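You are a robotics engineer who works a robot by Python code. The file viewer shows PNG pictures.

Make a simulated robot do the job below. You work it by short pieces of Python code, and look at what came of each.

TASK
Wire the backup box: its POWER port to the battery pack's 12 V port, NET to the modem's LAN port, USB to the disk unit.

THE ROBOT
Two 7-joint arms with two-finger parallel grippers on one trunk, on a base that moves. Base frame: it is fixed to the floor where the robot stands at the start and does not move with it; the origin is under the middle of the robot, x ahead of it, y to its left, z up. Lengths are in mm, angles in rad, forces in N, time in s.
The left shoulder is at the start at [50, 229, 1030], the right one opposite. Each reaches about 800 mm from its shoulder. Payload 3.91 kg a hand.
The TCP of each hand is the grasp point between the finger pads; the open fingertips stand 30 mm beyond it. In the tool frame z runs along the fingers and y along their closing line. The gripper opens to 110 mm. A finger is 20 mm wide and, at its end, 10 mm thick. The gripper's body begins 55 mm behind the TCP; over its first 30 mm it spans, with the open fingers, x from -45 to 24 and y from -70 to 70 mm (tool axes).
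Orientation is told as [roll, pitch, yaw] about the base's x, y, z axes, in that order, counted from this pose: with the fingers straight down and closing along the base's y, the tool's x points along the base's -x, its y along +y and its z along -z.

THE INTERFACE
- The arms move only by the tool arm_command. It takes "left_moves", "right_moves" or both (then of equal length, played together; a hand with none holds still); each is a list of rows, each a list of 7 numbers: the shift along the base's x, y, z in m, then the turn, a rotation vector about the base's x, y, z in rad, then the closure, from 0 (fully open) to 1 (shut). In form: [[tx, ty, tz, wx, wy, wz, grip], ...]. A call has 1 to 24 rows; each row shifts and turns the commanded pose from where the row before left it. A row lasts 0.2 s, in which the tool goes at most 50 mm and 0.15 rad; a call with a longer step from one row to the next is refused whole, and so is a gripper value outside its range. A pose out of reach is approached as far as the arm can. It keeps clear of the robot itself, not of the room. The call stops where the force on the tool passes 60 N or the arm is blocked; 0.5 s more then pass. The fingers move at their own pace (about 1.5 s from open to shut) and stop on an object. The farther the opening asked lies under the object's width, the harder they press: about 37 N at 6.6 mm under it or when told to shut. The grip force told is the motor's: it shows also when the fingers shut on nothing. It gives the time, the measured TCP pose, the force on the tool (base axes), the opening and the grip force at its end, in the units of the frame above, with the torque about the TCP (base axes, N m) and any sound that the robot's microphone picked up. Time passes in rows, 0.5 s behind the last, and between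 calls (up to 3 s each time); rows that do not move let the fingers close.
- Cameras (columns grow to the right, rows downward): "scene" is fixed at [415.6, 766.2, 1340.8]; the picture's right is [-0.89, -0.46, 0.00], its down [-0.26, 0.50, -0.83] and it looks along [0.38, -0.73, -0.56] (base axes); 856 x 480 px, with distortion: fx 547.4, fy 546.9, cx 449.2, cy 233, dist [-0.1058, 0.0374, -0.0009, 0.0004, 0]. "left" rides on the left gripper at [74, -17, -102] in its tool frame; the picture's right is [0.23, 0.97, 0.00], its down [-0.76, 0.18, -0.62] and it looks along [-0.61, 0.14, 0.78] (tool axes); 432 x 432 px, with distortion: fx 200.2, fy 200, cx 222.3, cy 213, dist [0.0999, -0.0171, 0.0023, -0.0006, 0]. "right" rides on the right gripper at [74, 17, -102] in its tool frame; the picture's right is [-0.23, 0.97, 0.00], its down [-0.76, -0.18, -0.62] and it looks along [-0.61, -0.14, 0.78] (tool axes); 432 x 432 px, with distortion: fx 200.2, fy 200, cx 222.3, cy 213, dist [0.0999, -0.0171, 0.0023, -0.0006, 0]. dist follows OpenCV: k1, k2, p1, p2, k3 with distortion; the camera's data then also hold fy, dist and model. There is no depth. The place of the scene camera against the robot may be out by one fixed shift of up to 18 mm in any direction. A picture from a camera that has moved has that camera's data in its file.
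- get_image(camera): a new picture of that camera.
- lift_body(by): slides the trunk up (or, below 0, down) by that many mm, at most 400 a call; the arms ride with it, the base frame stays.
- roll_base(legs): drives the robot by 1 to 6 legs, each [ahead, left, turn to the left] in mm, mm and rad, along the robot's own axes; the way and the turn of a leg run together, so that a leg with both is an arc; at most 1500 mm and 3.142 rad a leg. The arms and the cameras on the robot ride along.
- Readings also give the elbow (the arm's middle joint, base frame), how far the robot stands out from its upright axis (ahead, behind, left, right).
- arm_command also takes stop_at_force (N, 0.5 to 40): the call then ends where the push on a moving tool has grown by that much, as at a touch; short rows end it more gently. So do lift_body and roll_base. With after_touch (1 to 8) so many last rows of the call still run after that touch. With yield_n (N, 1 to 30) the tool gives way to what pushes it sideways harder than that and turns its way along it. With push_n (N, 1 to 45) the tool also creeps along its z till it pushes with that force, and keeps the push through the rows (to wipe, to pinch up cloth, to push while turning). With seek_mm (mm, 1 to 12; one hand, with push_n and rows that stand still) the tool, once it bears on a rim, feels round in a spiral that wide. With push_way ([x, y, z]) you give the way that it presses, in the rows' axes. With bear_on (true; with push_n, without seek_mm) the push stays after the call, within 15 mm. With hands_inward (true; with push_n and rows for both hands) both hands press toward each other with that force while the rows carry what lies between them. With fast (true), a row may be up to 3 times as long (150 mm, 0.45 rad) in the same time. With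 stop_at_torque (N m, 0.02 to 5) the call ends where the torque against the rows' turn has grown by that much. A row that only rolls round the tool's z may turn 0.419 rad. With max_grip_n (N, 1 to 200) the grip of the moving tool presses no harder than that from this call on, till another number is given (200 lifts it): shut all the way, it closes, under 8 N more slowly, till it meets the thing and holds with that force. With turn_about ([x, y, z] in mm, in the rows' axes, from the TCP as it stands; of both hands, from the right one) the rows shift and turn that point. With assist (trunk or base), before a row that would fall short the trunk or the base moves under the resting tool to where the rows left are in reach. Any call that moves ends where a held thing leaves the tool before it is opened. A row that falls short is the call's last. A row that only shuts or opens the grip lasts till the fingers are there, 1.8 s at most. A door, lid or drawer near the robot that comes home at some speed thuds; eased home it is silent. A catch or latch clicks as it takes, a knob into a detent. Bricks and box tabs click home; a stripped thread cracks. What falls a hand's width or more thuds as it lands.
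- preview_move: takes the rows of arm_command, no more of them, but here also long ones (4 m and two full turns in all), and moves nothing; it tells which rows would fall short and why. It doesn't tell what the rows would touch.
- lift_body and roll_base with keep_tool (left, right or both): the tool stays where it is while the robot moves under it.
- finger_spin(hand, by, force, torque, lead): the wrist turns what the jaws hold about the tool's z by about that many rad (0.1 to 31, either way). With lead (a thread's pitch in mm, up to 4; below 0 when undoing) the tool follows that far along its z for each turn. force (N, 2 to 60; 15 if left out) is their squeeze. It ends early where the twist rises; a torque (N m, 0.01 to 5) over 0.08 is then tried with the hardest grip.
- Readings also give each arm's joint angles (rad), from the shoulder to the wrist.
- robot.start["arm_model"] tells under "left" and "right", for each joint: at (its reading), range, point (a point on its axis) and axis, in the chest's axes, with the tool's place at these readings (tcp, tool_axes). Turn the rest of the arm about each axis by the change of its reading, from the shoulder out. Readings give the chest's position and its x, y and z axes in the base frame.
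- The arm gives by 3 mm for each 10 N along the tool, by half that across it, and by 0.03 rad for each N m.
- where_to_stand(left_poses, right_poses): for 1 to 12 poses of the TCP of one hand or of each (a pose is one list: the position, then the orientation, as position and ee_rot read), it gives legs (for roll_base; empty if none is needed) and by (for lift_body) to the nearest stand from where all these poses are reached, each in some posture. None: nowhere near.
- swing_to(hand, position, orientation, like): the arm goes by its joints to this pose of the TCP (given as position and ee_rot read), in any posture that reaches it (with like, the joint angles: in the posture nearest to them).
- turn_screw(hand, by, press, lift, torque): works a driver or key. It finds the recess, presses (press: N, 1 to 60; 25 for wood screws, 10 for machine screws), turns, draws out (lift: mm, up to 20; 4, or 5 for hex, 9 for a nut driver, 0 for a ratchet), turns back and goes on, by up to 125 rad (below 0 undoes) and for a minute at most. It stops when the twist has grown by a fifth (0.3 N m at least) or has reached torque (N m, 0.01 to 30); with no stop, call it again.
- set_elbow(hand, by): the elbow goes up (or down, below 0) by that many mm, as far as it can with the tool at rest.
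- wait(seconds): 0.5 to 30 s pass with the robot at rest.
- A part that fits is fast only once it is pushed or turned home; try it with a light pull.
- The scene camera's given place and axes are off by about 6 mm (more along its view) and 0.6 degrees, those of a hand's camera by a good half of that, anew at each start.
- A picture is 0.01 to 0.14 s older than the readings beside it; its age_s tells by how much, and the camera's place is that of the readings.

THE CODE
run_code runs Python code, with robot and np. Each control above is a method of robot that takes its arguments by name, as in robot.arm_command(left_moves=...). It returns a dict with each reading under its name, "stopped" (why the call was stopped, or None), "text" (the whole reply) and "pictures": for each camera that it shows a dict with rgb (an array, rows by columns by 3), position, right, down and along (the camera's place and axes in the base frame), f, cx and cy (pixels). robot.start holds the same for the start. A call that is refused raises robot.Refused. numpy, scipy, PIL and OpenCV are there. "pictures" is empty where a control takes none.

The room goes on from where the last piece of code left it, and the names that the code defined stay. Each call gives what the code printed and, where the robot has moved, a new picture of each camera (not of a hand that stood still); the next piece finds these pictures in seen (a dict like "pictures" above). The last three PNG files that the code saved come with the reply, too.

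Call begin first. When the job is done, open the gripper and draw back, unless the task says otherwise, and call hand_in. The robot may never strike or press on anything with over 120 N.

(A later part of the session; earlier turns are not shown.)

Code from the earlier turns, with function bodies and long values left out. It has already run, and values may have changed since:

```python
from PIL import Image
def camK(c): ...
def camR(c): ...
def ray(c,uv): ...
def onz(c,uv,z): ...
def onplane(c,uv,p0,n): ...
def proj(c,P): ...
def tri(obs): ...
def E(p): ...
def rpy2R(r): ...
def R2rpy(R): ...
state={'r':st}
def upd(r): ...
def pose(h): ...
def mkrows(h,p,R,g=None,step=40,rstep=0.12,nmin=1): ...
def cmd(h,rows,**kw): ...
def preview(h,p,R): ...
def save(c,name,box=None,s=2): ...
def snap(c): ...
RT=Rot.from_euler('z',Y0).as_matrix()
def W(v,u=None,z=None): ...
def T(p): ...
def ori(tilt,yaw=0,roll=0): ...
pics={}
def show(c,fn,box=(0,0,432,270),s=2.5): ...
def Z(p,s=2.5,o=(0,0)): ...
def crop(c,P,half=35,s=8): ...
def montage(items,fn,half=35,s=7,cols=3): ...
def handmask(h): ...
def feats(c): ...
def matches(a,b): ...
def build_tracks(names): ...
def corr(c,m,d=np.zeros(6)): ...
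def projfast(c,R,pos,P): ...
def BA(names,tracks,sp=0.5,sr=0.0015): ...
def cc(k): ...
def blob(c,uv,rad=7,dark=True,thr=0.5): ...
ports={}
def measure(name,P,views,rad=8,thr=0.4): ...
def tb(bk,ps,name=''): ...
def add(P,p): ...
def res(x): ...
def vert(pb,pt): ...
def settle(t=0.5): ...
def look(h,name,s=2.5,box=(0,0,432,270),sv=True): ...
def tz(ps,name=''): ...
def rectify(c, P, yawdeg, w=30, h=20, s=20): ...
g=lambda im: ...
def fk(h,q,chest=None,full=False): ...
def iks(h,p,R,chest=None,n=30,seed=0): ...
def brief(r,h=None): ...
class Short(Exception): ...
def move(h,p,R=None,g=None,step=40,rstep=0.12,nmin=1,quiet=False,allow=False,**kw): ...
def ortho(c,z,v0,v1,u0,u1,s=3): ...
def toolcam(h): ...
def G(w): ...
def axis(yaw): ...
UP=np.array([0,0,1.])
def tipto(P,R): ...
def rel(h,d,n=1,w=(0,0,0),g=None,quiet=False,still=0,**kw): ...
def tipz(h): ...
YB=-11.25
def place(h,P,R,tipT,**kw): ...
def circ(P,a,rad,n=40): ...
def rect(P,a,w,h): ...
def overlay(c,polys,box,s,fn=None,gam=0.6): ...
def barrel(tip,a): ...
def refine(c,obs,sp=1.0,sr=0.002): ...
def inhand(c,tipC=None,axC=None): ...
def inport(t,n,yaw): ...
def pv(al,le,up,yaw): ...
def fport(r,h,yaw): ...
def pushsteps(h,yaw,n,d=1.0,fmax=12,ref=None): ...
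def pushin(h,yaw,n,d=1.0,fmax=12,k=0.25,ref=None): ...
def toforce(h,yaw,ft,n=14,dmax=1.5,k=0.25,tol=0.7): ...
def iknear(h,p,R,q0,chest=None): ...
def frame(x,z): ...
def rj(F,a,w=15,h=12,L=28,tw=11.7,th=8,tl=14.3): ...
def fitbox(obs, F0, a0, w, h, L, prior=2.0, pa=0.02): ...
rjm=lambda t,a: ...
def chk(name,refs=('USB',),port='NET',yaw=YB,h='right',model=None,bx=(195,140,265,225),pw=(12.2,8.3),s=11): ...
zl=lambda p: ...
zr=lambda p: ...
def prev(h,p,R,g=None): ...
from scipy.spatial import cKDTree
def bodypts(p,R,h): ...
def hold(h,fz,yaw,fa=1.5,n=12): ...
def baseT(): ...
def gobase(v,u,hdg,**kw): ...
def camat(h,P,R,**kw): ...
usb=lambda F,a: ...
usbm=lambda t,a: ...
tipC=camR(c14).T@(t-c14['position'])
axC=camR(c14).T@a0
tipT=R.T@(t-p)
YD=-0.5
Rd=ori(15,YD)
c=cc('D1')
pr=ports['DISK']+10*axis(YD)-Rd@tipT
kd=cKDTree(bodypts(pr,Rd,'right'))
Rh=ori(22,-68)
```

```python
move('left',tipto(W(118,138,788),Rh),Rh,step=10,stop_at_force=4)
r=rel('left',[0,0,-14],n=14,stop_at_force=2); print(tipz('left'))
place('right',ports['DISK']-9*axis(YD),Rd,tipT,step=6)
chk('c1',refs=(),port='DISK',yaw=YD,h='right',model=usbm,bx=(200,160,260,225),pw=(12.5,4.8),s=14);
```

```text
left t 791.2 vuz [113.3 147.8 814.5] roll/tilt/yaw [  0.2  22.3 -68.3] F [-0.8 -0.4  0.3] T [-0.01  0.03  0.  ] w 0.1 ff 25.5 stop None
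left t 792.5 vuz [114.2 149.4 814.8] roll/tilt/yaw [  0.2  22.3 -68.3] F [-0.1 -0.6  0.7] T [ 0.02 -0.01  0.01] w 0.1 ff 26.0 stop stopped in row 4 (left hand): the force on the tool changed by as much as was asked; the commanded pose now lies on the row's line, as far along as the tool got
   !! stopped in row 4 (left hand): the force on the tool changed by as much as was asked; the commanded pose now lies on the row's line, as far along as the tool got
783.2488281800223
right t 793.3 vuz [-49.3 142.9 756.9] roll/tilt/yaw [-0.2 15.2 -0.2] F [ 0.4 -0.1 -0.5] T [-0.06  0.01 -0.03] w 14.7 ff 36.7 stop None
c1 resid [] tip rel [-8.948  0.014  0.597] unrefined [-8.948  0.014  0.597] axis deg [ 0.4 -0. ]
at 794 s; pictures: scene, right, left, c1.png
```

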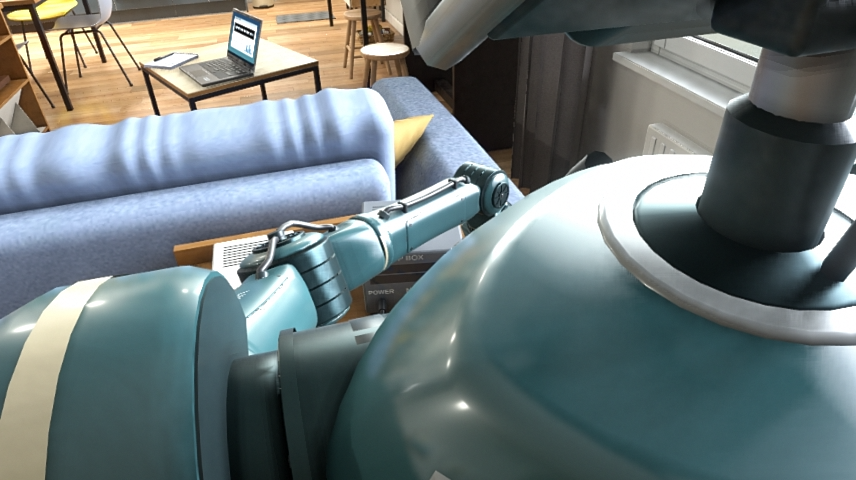

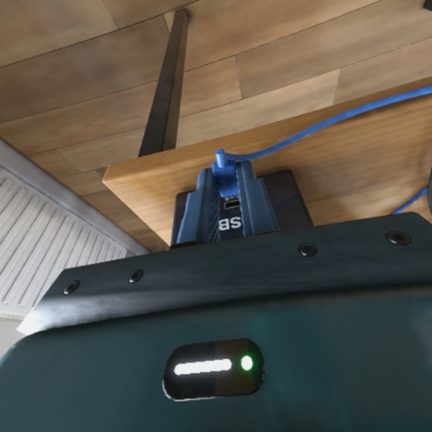

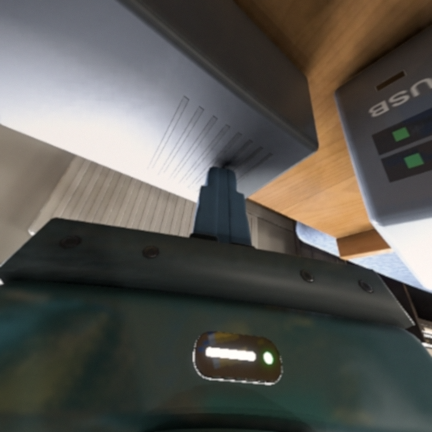

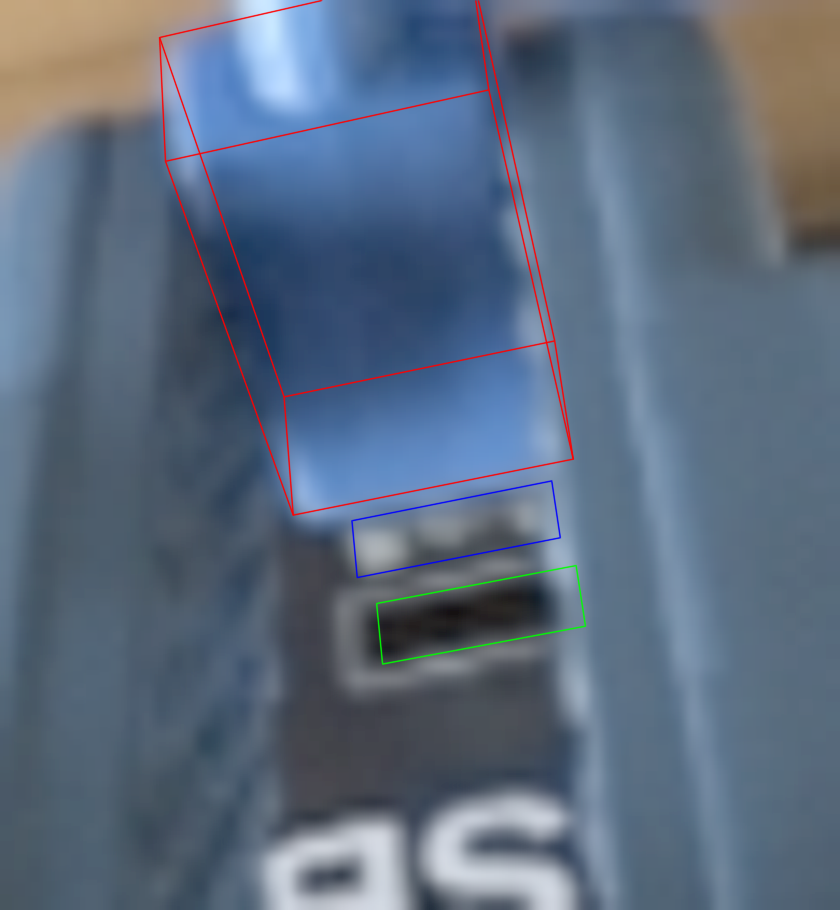

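```python
def hold(h,fz,yaw,fa=0.,n=12,lean=(0,0)):
    f=fport(settle(),h,yaw)
    for i in range(n):
        if f[2]>fz and abs(f[0]-fa)<1.5 and abs(f[1])<1.5: break
        dz=-np.clip(0.4*(fz+1-f[2]),-1,2.0)
        r=rel(h,pv(np.clip(0.25*(f[0]-fa)+lean[0]*dz,-1.2,1.2),np.clip(0.25*f[1]+lean[1]*dz,-1.2,1.2),dz,yaw),still=4,quiet=True); f=fport(r,h,yaw); print('hold',f,round(tipz(h),1))
hold('left',14,YD,fa=1.0,lean=(0.07,-0.15))
rel('right',pv(6.4,-0.7,-0.5,YD),n=4,still=3)
chk('c1',refs=(),port='DISK',yaw=YD,h='right',model=usbm,bx=(200,160,260,225),pw=(12.5,4.8),s=14);
show(pics['c1'],'c1raw.png',(200,160,260,225),14)
```

```text
hold [-1.1  1.8  3.3] 783.1
hold [ 1.  -1.4  6.5] 783.2
hold [ 0.4  0.4 10.5] 783.2
hold [ 1.4 -0.4 13.2] 783.2
hold [ 2.1 -1.7 12.4] 783.2
hold [ 1.8 -0.7 15.2] 783.2
right t 802.4 vuz [-45.  140.6 758.3] roll/tilt/yaw [-0.1 15.2 -0.2] F [-2.1  0.8  2.7] T [-0.01 -0.04  0.01] w 14.7 ff 36.8 stop None
c1 resid [] tip rel [-3.07  -0.114  0.935] unrefined [-3.07  -0.114  0.935] axis deg [0.3 0.2]
at 803 s; pictures: scene, right, c1.png, c1raw.png
```

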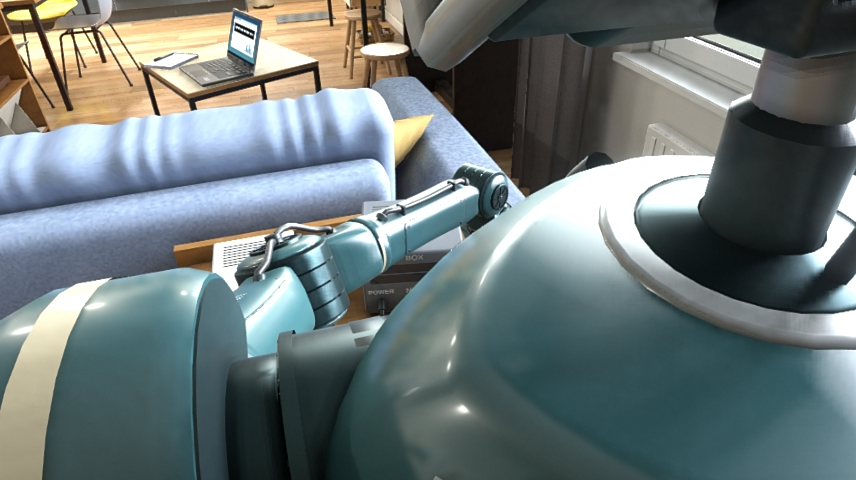

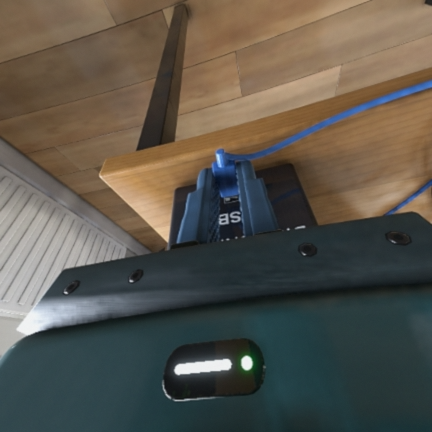

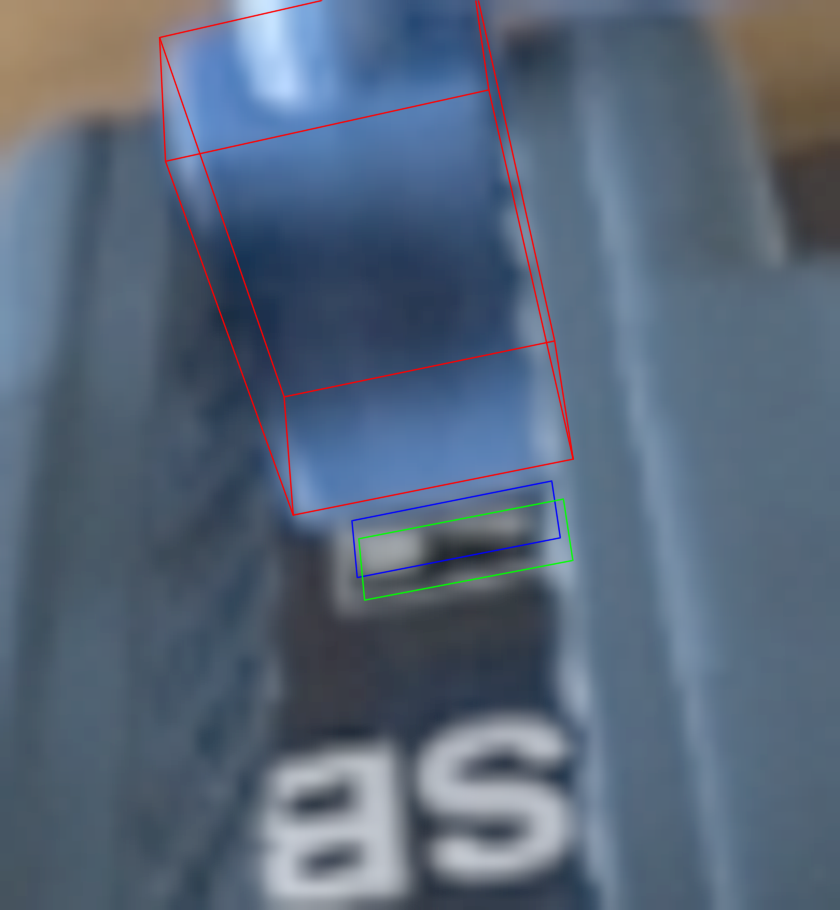

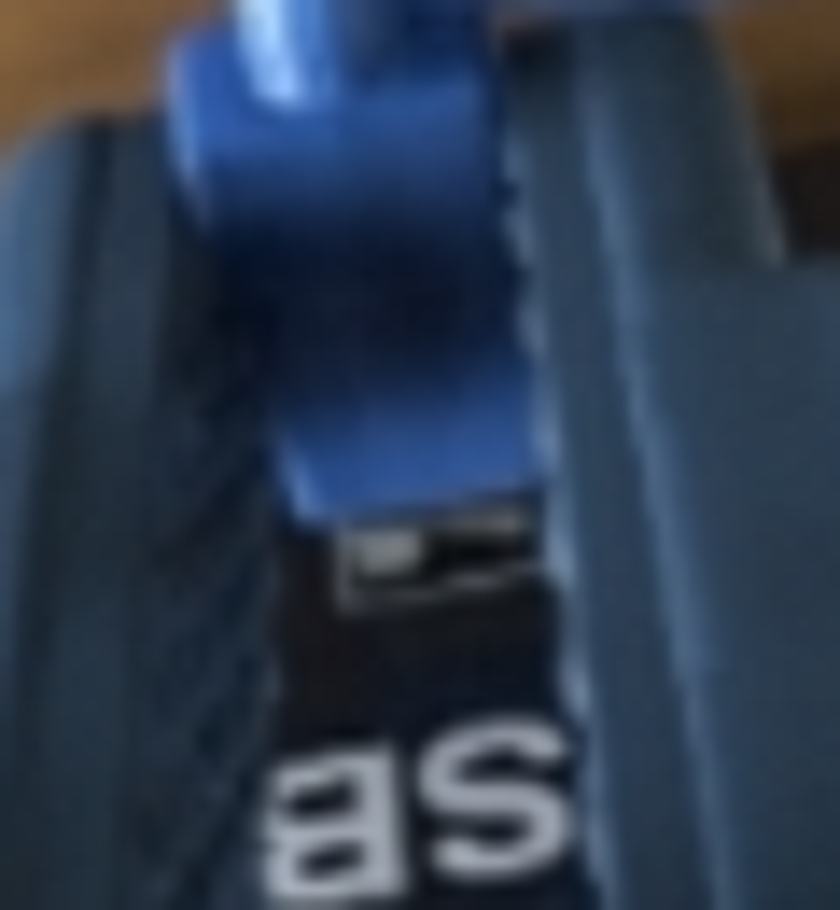

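```python
print(fport(settle(1),'right',YD),fport(state['r'],'left',YD))
p0R=pose('right')[0].copy()
pushin('right',YD,7,d=0.8,fmax=7,k=0.35,ref=p0R); print(fport(state['r'],'left',YD))
chk('c1',refs=(),port='DISK',yaw=YD,h='right',model=usbm,bx=(200,160,260,225),pw=(12.5,4.8),s=14);
```

```text
[-2.5  0.3  3.9] [ 3.1 -0.7 14.1]
0 d [2.5 1.  0.1] F [-2.8 -1.   2.9] T [-0.01  0.01 -0.05] []
1 d [3.  0.9 0.4] F [-3.9  0.5 -0.3] T [0.03 0.09 0.03] []
2 d [2.6 0.8 0. ] F [-2.8  0.4  0. ] T [0.02 0.08 0.03] []
3 d [ 3.   0.9 -0.1] F [-5.8 -0.6  2.7] T [-0.04  0.04 -0.02] []
4 d [1.8 1.3 0.8] F [-6.4 -0.7  0.4] T [0.01 0.11 0.  ] []
5 d [1.8 1.3 0.8] F [-7.1  0.1  0.8] T [0.04 0.13 0.  ] []
[ 1.6 -0.4 13.4]
c1 resid [] tip rel [-0.722 -0.759  1.735] unrefined [-0.722 -0.759  1.735] axis deg [-0.  -0.8]
at 811 s; pictures: scene, c1.png
```

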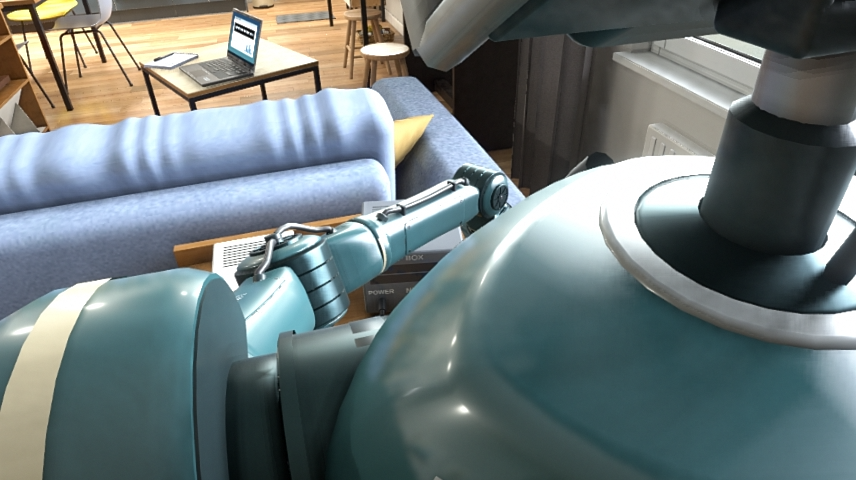

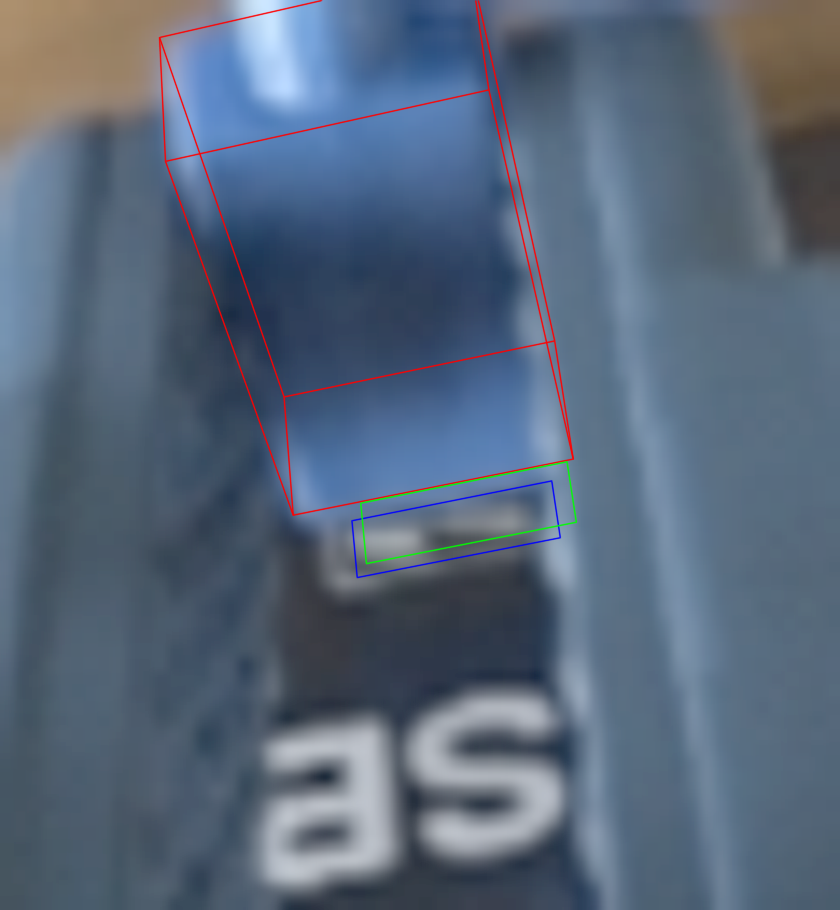

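```python
def probe(h,yaw,steps,ref):
    for d in steps:
        r=rel(h,pv(*d,yaw),still=5,quiet=True); c=snap(h); c['hand']=h; c['tcp']=pose(h); pics['_p']=c
        t,a=inhand(cc('_p'),tipC,axC); q=pose(h)[0]-ref
        print(d,'F',fport(r,h,yaw),'T',np.round([np.array(r[h+'_ft_torque'])@x for x in (axis(yaw),axis(yaw+90),UP)],2),'q',np.round([q@axis(yaw),q@axis(yaw+90),q[2]],1),'heard' in r['text'])
toforce('right',YD,-1.5,n=5)
probe('right',YD,[(0,0,1),(0,0,1),(0,0,-2),(0,0,-1),(0,0,-1),(0,0,2),(0,1,0),(0,-1,0),(0,-1,0),(0,1,0)],p0R)
```

```text
[(0.3, [-4.2, 1.6, -0.8]), (0.2, [-3.0, -1.3, -1.4]), (0.2, [-2.5, 0.5, -2.6]), (0.0, [-0.8, -1.1, 4.7]), (0.1, [-1.2, 3.2, 2.0])]
(0, 0, 1) F [-1.4  1.3 -2.7] T [0.01 0.07 0.05] q [2.  1.1 0.6] False
(0, 0, 1) F [-0.3  3.3 -4.6] T [0.06 0.16 0.08] q [2.1 0.9 0.7] False
(0, 0, -2) F [-1.   1.8 -0.8] T [0.05 0.06 0.05] q [2.  0.9 0.5] False
(0, 0, -1) F [-2.   1.3  3.1] T [ 0.07 -0.01  0.07] q [1.9 0.9 0.4] False
(0, 0, -1) F [-3.2  0.9  4.2] T [ 0.03 -0.08  0.09] q [1.9 0.9 0.3] False
(0, 0, 2) F [-0.7  2.2  0.2] T [0.07 0.06 0.07] q [2.  0.9 0.5] False
(0, 1, 0) F [1.9 0.5 0.9] T [ 0.01 -0.06  0.02] q [1.9 1.1 0.4] False
(0, -1, 0) F [-1.8 -0.   1.5] T [ 0.01 -0.01  0.  ] q [2.  1.1 0.5] False
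(0, -1, 0) F [-1.   3.   0.6] T [ 0.07 -0.03  0.08] q [2.  0.9 0.5] False
(0, 1, 0) F [-2.9  0.9  1.1] T [ 0.01 -0.01  0.01] q [2.  1.  0.5] False
at 831 s; pictures: scene
```

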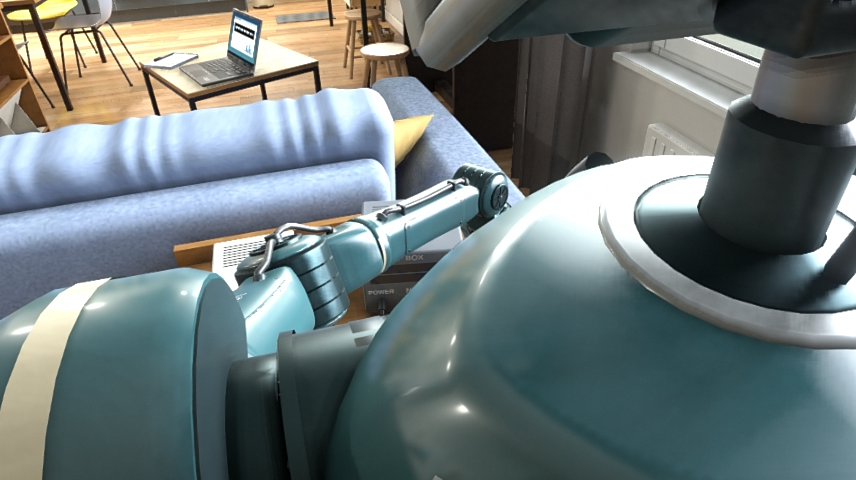

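```python
hold('left',16,YD,fa=1.0,lean=(0.07,-0.15),n=4)
pushin('right',YD,14,d=1.0,fmax=13,k=0.25,ref=p0R); print(fport(state['r'],'left',YD))
chk('c1',refs=(),port='DISK',yaw=YD,h='right',model=usbm,bx=(200,160,260,225),pw=(12.5,4.8),s=14);
```

```text
hold [ 0.2  1.6 16.6] 783.2
hold [ 2.2 -0.8 17.7] 783.2
0 d [2.  1.  0.5] F [-1.5  0.9  1. ] T [ 0.01 -0.01  0.  ] []
1 d [2.2 0.9 0.7] F [-4.8  2.   0.1] T [0.05 0.12 0.04] []
2 d [2.2 1.1 0.7] F [-4.4 -1.   0.9] T [-0.    0.08  0.02] []
3 d [2.8 1.9 0.8] F [-6.9 -0.2  2.3] T [ 0.03  0.16 -0.01] []
4 d [3.2 1.8 0.9] F [-8.1  0.8  1. ] T [0.03 0.17 0.03] []
5 d [4.5 0.4 1. ] F [-8.8  0.8 -0.2] T [0.01 0.22 0.05] []
6 d [4.8 0.5 1. ] F [-9.5  0.1  1.8] T [-0.02  0.25 -0.01] []
7 d [5.1 1.7 0.3] F [-10.4   0.1   0.9] T [-0.04  0.29 -0.04] []
8 d [5.2 1.6 0.4] F [-10.1  -1.   -0.8] T [-0.    0.31 -0.01] []
9 d [5.6 1.6 0.4] F [-11.1   1.2  -1. ] T [-0.01  0.35  0.02] []
10 d [9.1 0.3 1.4] F [-8.   0.7 -0.3] T [0.03 0.23 0.05] ['heard: snap']
11 d [9.4 0.4 1.4] F [-10.3  -0.9   1.5] T [-0.02  0.21 -0.01] []
12 d [9.6 0.4 1.5] F [-10.9   0.2  -0.9] T [0.01 0.3  0.02] []
13 d [9.7 0.3 1.6] F [-12.4   0.1  -0.4] T [-0.02  0.35  0.08] []
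[ 2.1 -0.8 15.8]
c1 resid [] tip rel [ 5.532 -0.463  0.659] unrefined [ 5.532 -0.463  0.659] axis deg [ 0.1 -1.4]
at 849 s; pictures: scene, right, c1.png
```

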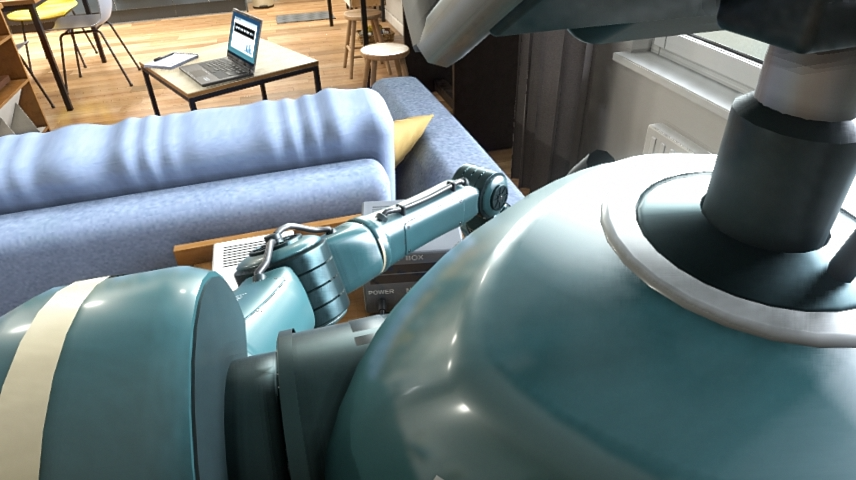

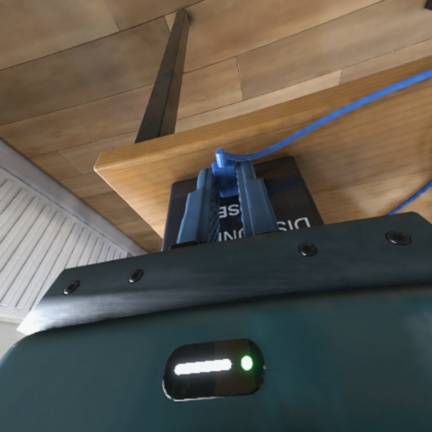

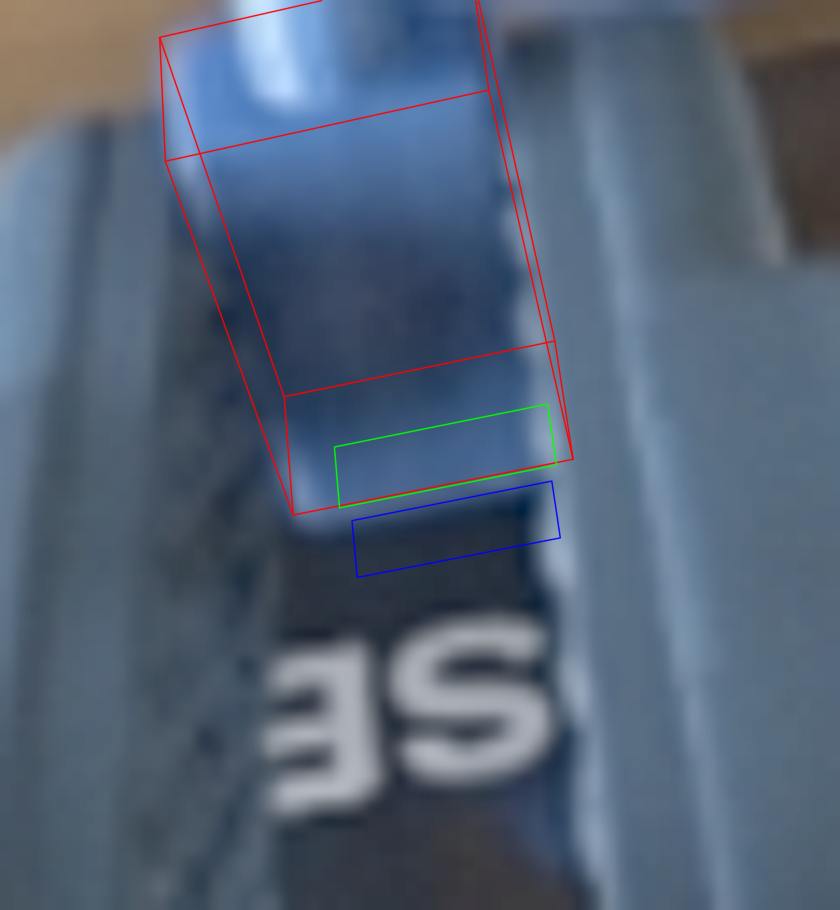

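```python
toforce('right',YD,2.5,n=10,tol=0.9); toforce('right',YD,-5,n=6,tol=1.0); toforce('right',YD,-0.5,n=5,tol=1.0)
q=pose('right')[0]-p0R; print(np.round([q@axis(YD),q@axis(YD+90),q[2]],1))
rel('right',[0,0,0],n=4,g=G(26))
look('right','D2',s=6,box=(160,120,300,240))
rel('right',pv(-6,0,22,YD),n=4)
rel('right',pv(-15,0,45,YD),n=3)
rel('left',[0,0,14],n=4); rel('left',pv(0,20,50,0),n=3)
look('right','D3',s=5,box=(130,60,330,240));
```

```text
[(-0.1, [-11.3, 0.3, 0.7]), (-0.1, [-7.9, -0.4, -1.4]), (-0.2, [-5.9, 0.4, 0.7]), (-0.4, [-2.0, -0.6, -0.1]), (-0.4, [0.2, 0.9, -5.2]), (-0.5, [0.8, -0.1, -2.3]), (-0.6, [3.0, -0.9, -2.4])]
[(-0.1, [2.1, -1.6, 1.0]), (0.1, [-2.1, 0.1, 1.5]), (0.1, [-4.8, 1.5, 1.4])]
[(0.0, [-2.7, 1.7, -0.4]), (-0.1, [-0.5, 0.8, -2.7])]
[9.2 0.4 1.1]
right t 865.1 vuz [-35.8 141.  760. ] roll/tilt/yaw [-0.2 15.  -0.6] F [-0.2  0.4 -0.9] T [ 0.01 -0.01  0.02] w 25.7 ff 0.0 stop None
right t 867.0 vuz [-42.9 141.1 781. ] roll/tilt/yaw [-0.2 15.  -0.6] F [ 0.2 -0.8 -0.1] T [ 0.   -0.01 -0.04] w 25.7 ff 0.1 stop None
right t 868.1 vuz [-56.6 141.5 825.8] roll/tilt/yaw [-0.2 15.  -0.6] F [-0.1  0.7  0.1] T [-0.    0.01 -0.01] w 25.7 ff 0.0 stop None
left t 869.1 vuz [112.9 150.8 817.5] roll/tilt/yaw [  0.1  22.3 -68.4] F [-0.4 -0.1 -0.6] T [-0.02  0.01  0.  ] w 0.1 ff 26.1 stop None
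left t 870.2 vuz [112.4 171.4 866.7] roll/tilt/yaw [  0.1  22.3 -68.4] F [0.5 0.2 0.1] T [-0.02 -0.02  0.01] w 0.1 ff 25.7 stop None
at 871 s; pictures: scene, right, left, D2.png, D3.png
```

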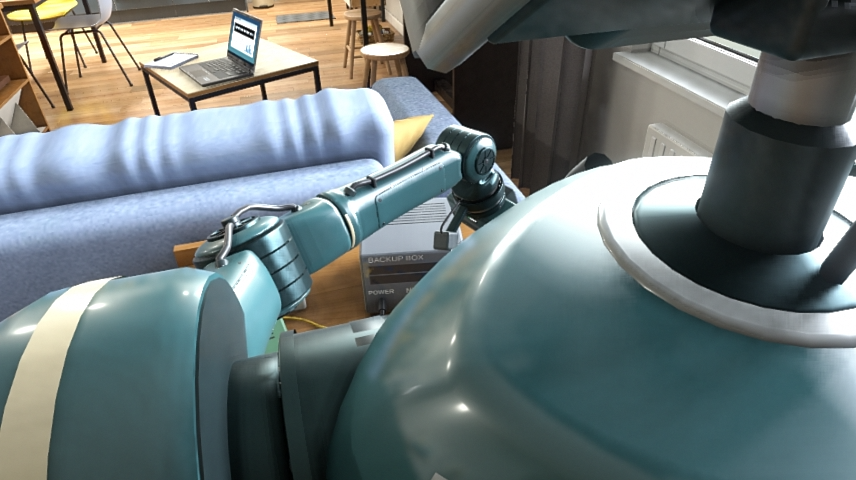

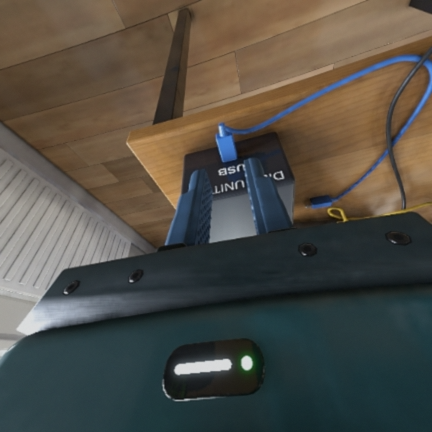

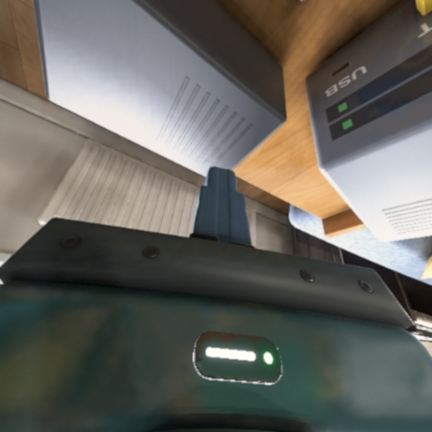

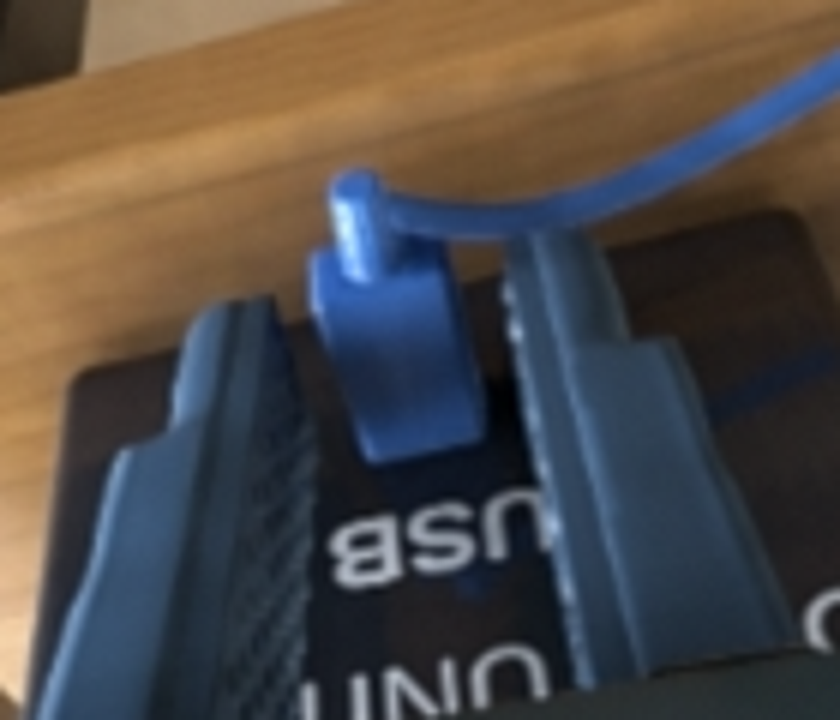

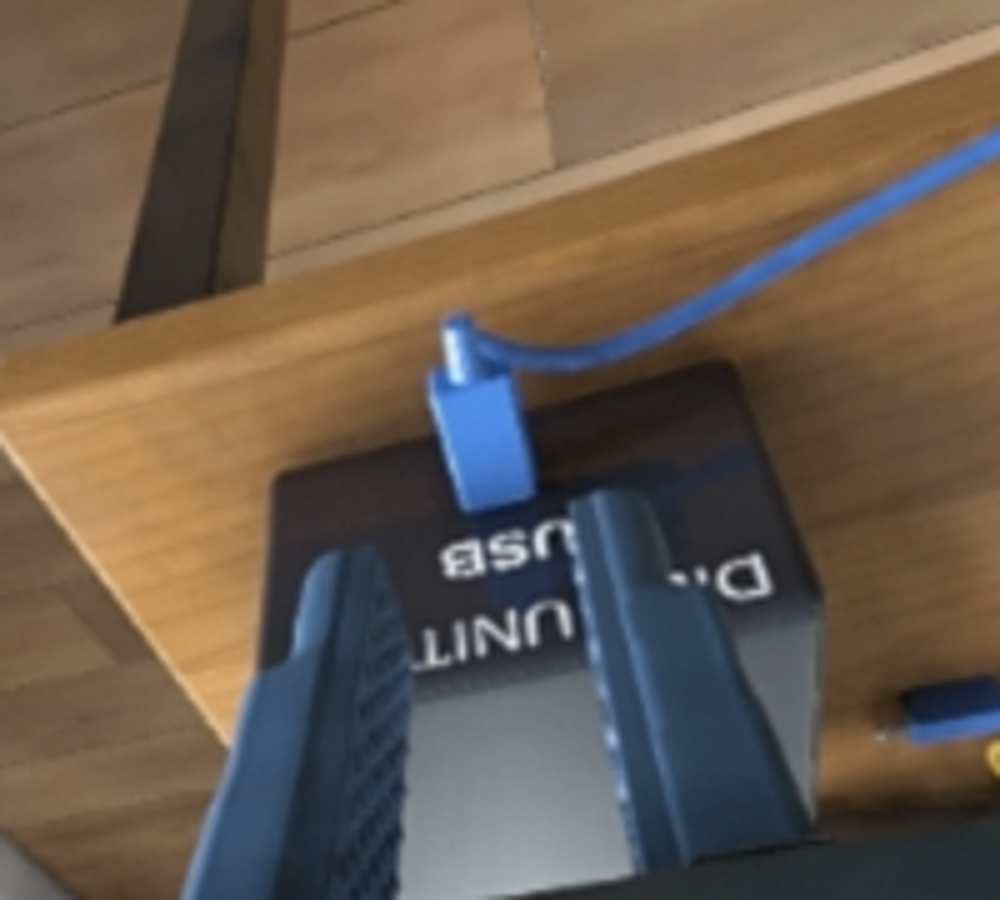

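```python
move('left',W(110,400,910),ori(10,-20),g=0.0,step=35)
move('left',W(100,560,930),ori(10,0),step=35)
move('right',W(-20,200,880),ori(5,0),g=0.0,step=30)
camat('right',W(0,290,960),ori(-3,0))
look('right','B20',sv=False); c=cc('B20')
Image.fromarray(ortho(c,703,-80,220,120,450,3)).save('o1.png')
Image.fromarray(ortho(c,714,80,150,215,285,12)).save('o2.png')
```

```text
left t 872.8 vuz [109.7 400.2 909.5] roll/tilt/yaw [ -0.2  10.4 -19.7] F [1.  0.  0.2] T [-0.03 -0.04  0.  ] w 110.3 ff 0.0 stop None
left t 874.2 vuz [101.3 559.7 930.1] roll/tilt/yaw [ 0.2  9.6 -0. ] F [ 0.1  0.2 -0.1] T [0. 0. 0.] w 110.3 ff 0.0 stop None
right t 875.3 vuz [-21.3 200.2 879.6] roll/tilt/yaw [ 0.1  5.  -0.1] F [0.3 0.6 0.2] T [ 0.01 -0.06  0.  ] w 105.3 ff 1.6 stop None
right t 876.8 vuz [ 69.4 273.3 856.1] roll/tilt/yaw [ 0.1 -3.   0.1] F [-0.7  0.4 -0.1] T [ 0.01 -0.01  0.02] w 110.0 ff 0.1 stop None
at 877 s; pictures: scene, right, left, o1.png, o2.png
```

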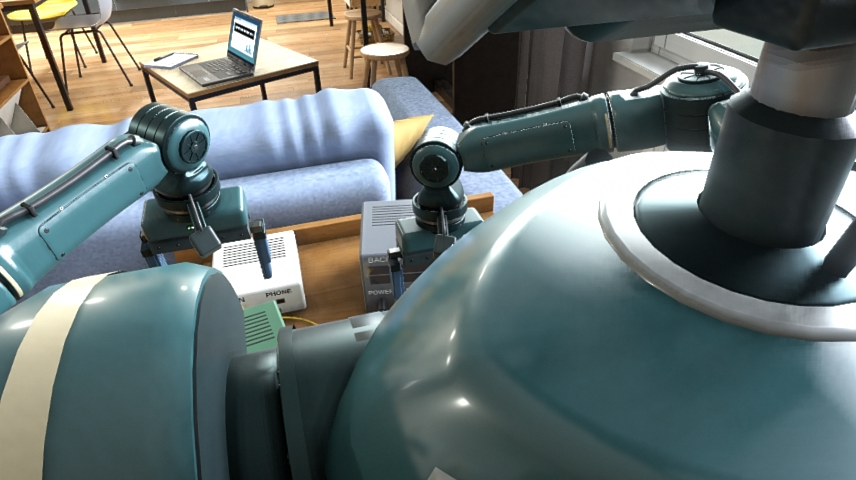

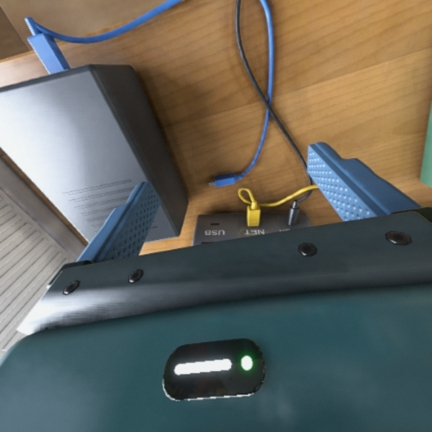

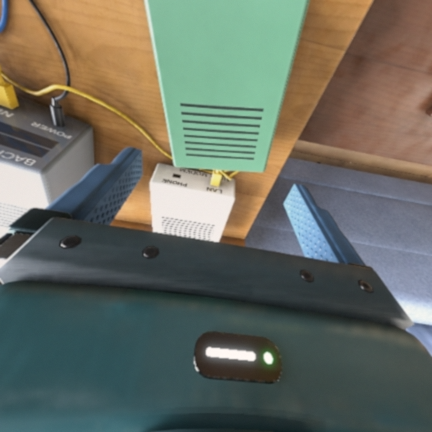

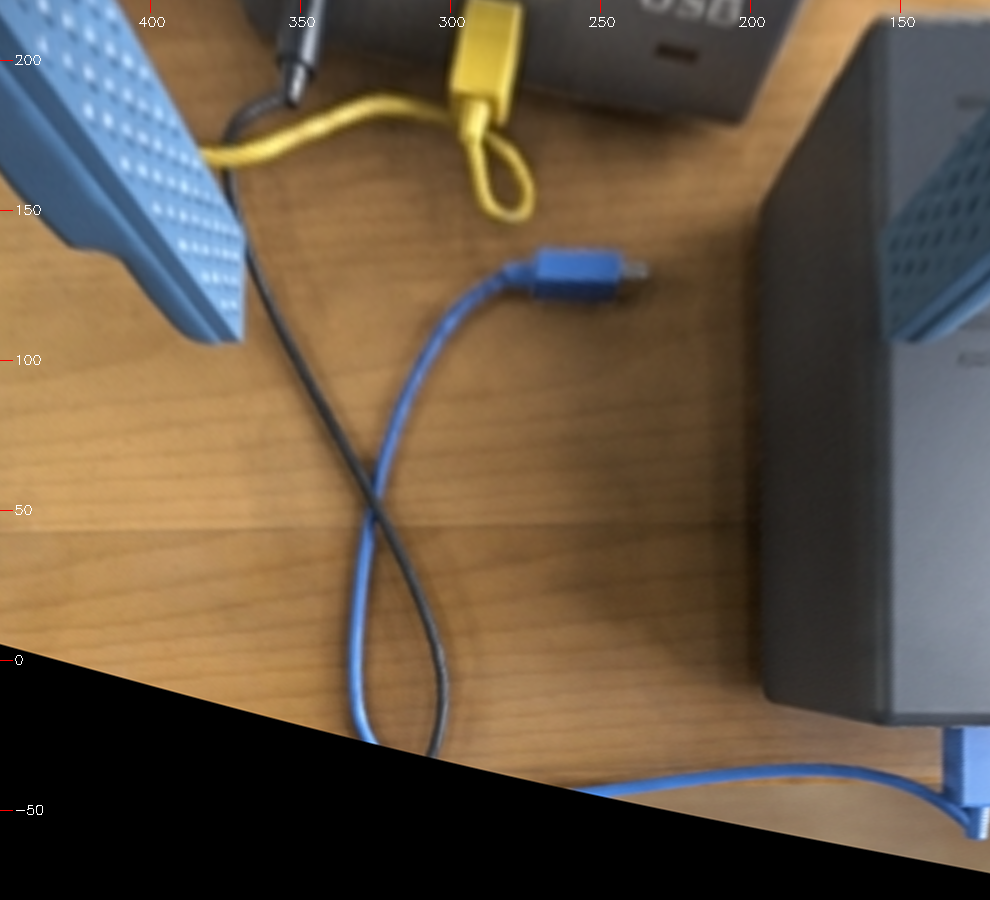

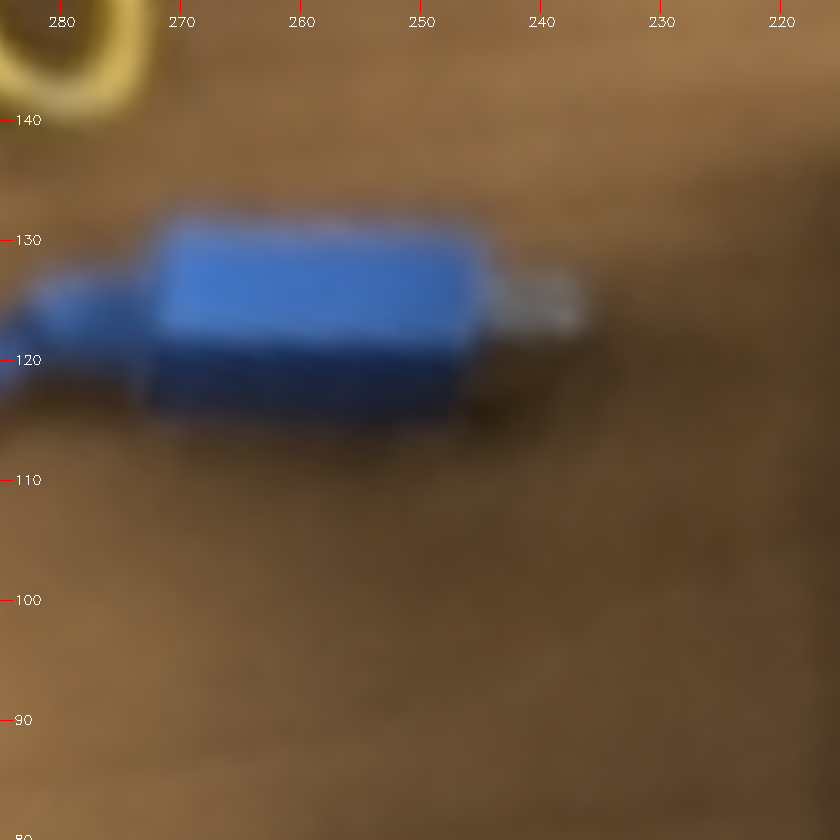

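```python
def boxclear(B):
    Bt=np.array([T(b) for b in B]); out=[]
    # backup box in own frame
    d=Bt[:,:2]-np.array([182,200.]); a=d@np.array([np.cos(np.radians(YB)),np.sin(np.radians(YB))]); l=d@np.array([-np.sin(np.radians(YB)),np.cos(np.radians(YB))])
    def dist(x,x0,x1,y,y0,y1,z,z1): return np.sqrt(np.maximum(0,np.maximum(x0-x,x-x1))**2+np.maximum(0,np.maximum(y0-y,y-y1))**2+np.maximum(0,z-z1)**2).min()
    return dict(backup=round(dist(a,0,200,l,0,171,Bt[:,2],826)),disk=round(dist(Bt[:,0],-14,160,Bt[:,1],85,197,Bt[:,2],783.5)),batt=round(dist(Bt[:,0],9,195,Bt[:,1],478,635,Bt[:,2],792)))
for t,y,ro in ((22,-80,12),(22,-80,-12),(25,-78,14),(25,-78,-14),(20,-85,15),(20,-85,-15)):
    R=ori(t,y,ro); p=tipto(W(126,255,709),R); print(t,y,ro,'z',np.round(RT.T@R[:,2],2),boxclear(bodypts(p,R,'right')),prev('right',p,R)[:100])
for psi in (-60,-70,-80):
    R=ori(0,psi+180); p=tipto(W(85,262,705),R); print(psi,boxclear(bodypts(p,R,'right')),prev('right',p,R)[:200])
```

```text
22 -80 12 z [ 0.27 -0.32 -0.91] {'backup': 16, 'disk': 28, 'batt': 81} every row is in reach
22 -80 -12 z [-0.14 -0.4  -0.91] {'backup': 0, 'disk': 54, 'batt': 71} right hand would fall short: row 4 (row 4: joint 2 at its end (1 is at the shoulder); short by 17.0 
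25 -78 14 z [ 0.32 -0.35 -0.88] {'backup': 23, 'disk': 27, 'batt': 75} every row is in reach
25 -78 -14 z [-0.15 -0.45 -0.88] {'backup': 0, 'disk': 59, 'batt': 63} right hand would fall short: row 4 (row 4: the arm is stretched; short by 23.0 mm and 0.244 rad; the
20 -85 15 z [ 0.29 -0.31 -0.91] {'backup': 20, 'disk': 30, 'batt': 86} every row is in reach
20 -85 -15 z [-0.23 -0.35 -0.91] {'backup': 0, 'disk': 48, 'batt': 80} right hand would fall short: row 4 (row 4: joint 2 at its end (1 is at the shoulder); short by 26.0 
-60 {'backup': 39, 'disk': 11, 'batt': 142} every row is in reach
-70 {'backup': 35, 'disk': 20, 'batt': 150} every row is in reach
-80 {'backup': 33, 'disk': 30, 'batt': 160} every row is in reach
at 877 s; pictures: scene
```

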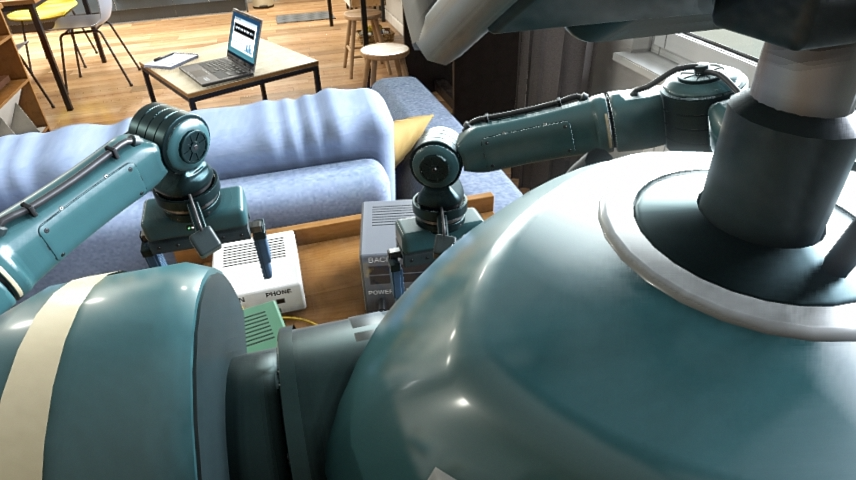

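```python
Rp=ori(22,-85,14)
move('right',W(85,285,830),ori(15,-45,7),g=G(22),step=30)
move('right',tipto(W(120,256,740),Rp),Rp,step=20,stop_at_force=5)
print(boxclear(bodypts(*pose('right'),'right')),state['r']['right_joint angles'])
look('right','B21',s=6,box=(160,100,300,220)); c=cc('B21')
Image.fromarray(ortho(c,714,90,160,225,295,12)).save('o2.png')
```

```text
right t 879.5 vuz [ 86.1 283.1 830.5] roll/tilt/yaw [  7.  15. -45.] F [0.7 0.3 0.4] T [ 0.01 -0.04  0.01] w 21.7 ff 0.0 stop None
right t 882.8 vuz [110.9 267.9 766.3] roll/tilt/yaw [ 13.9  21.8 -85.1] F [0.5 0.2 0.7] T [-0.01  0.01  0.  ] w 21.7 ff 0.1 stop None
{'backup': 34, 'disk': 49, 'batt': 89} [1.377, -0.019, -2.023, 1.108, 1.185, -1.332, 2.756]
at 883 s; pictures: scene, right, B21.png, o2.png
```

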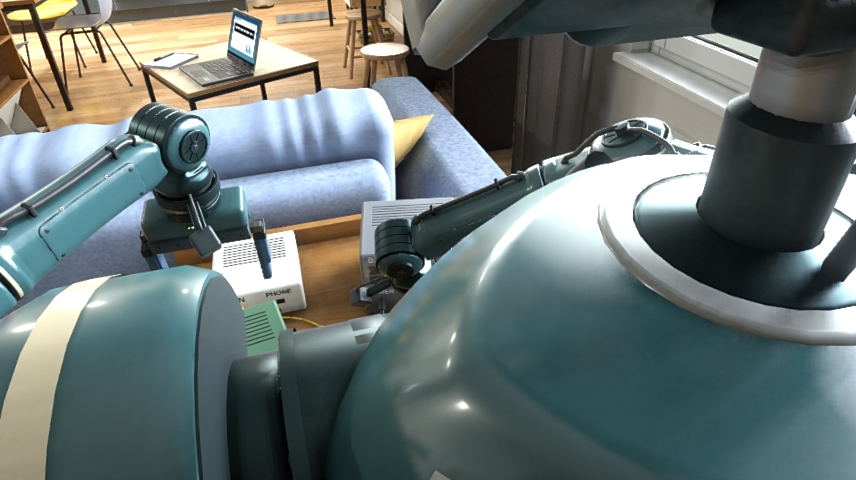

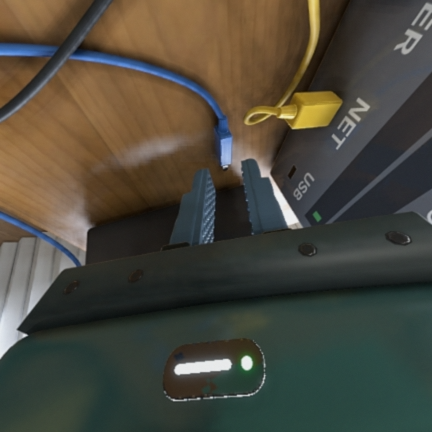

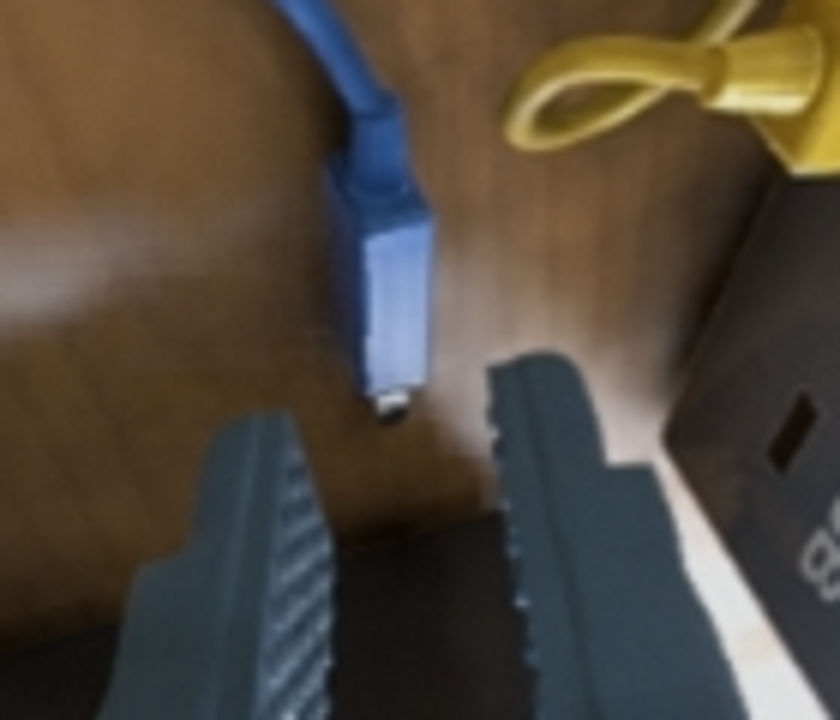

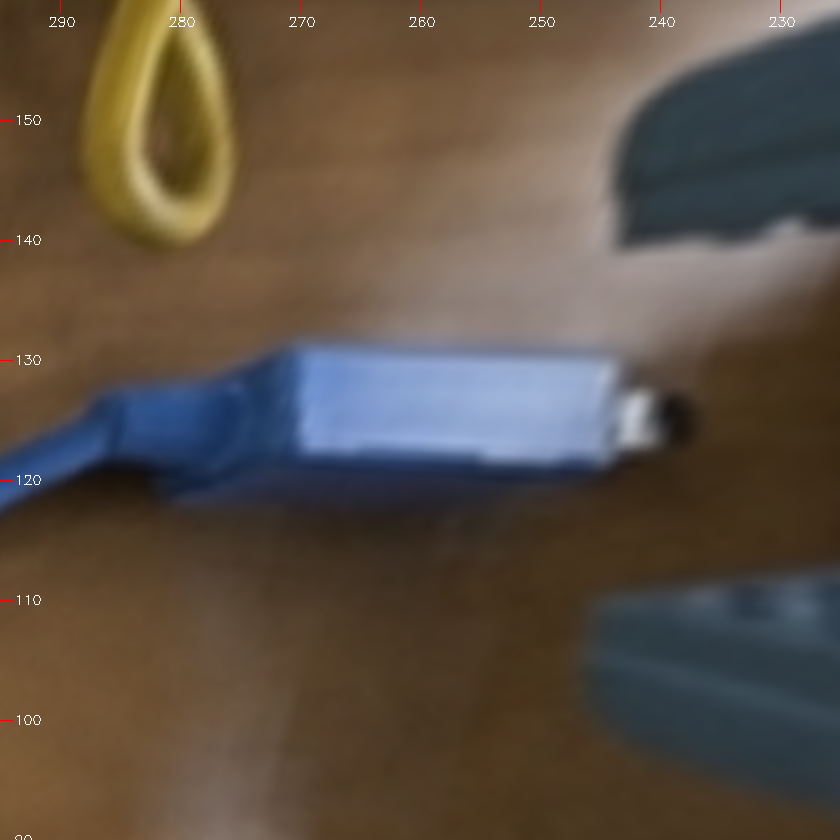

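```python
move('right',tipto(W(126.5,254,724),Rp),Rp,step=8,stop_at_force=3)
r=move('right',tipto(W(126.5,254,710.5),Rp),Rp,step=3,stop_at_force=2); print(tipz('right'))
look('right','B22',s=6,box=(160,100,300,220))
rel('right',[0,0,0],n=2,g=G(13)); rel('right',[0,0,0],n=5,g=1.0)
rel('right',pv(-4,0,12,0),n=4)
look('right','B23',s=6,box=(160,100,300,220));
```

```text
right t 884.6 vuz [119.8 262.8 750.6] roll/tilt/yaw [ 14.   21.9 -85.2] F [-1.3 -0.1 -0.2] T [0.01 0.01 0.01] w 21.7 ff 0.0 stop None
right t 886.8 vuz [117.5 265.9 738.2] roll/tilt/yaw [ 13.8  22.3 -84.9] F [ 0.5  0.6 -0.4] T [0.01 0.01 0.08] w 21.7 ff 0.0 stop None
707.4509345671815
right t 888.1 vuz [117.7 265.6 738.4] roll/tilt/yaw [ 14.1  22.5 -84.8] F [0.4 0.1 0.3] T [-0.01 -0.02  0.  ] w 12.6 ff 0.0 stop None
right t 889.5 vuz [117.7 265.7 738.5] roll/tilt/yaw [ 14.1  22.5 -84.8] F [-0.1  0.2  0. ] T [-0.02  0.02  0.02] w 8.9 ff 37.6 stop None
right t 890.6 vuz [112.2 265.9 750.8] roll/tilt/yaw [ 14.1  22.5 -84.8] F [-1.1 -0.3 -0.5] T [ 0.03 -0.01 -0.01] w 8.9 ff 36.9 stop None
at 891 s; pictures: scene, right, B22.png, B23.png
```

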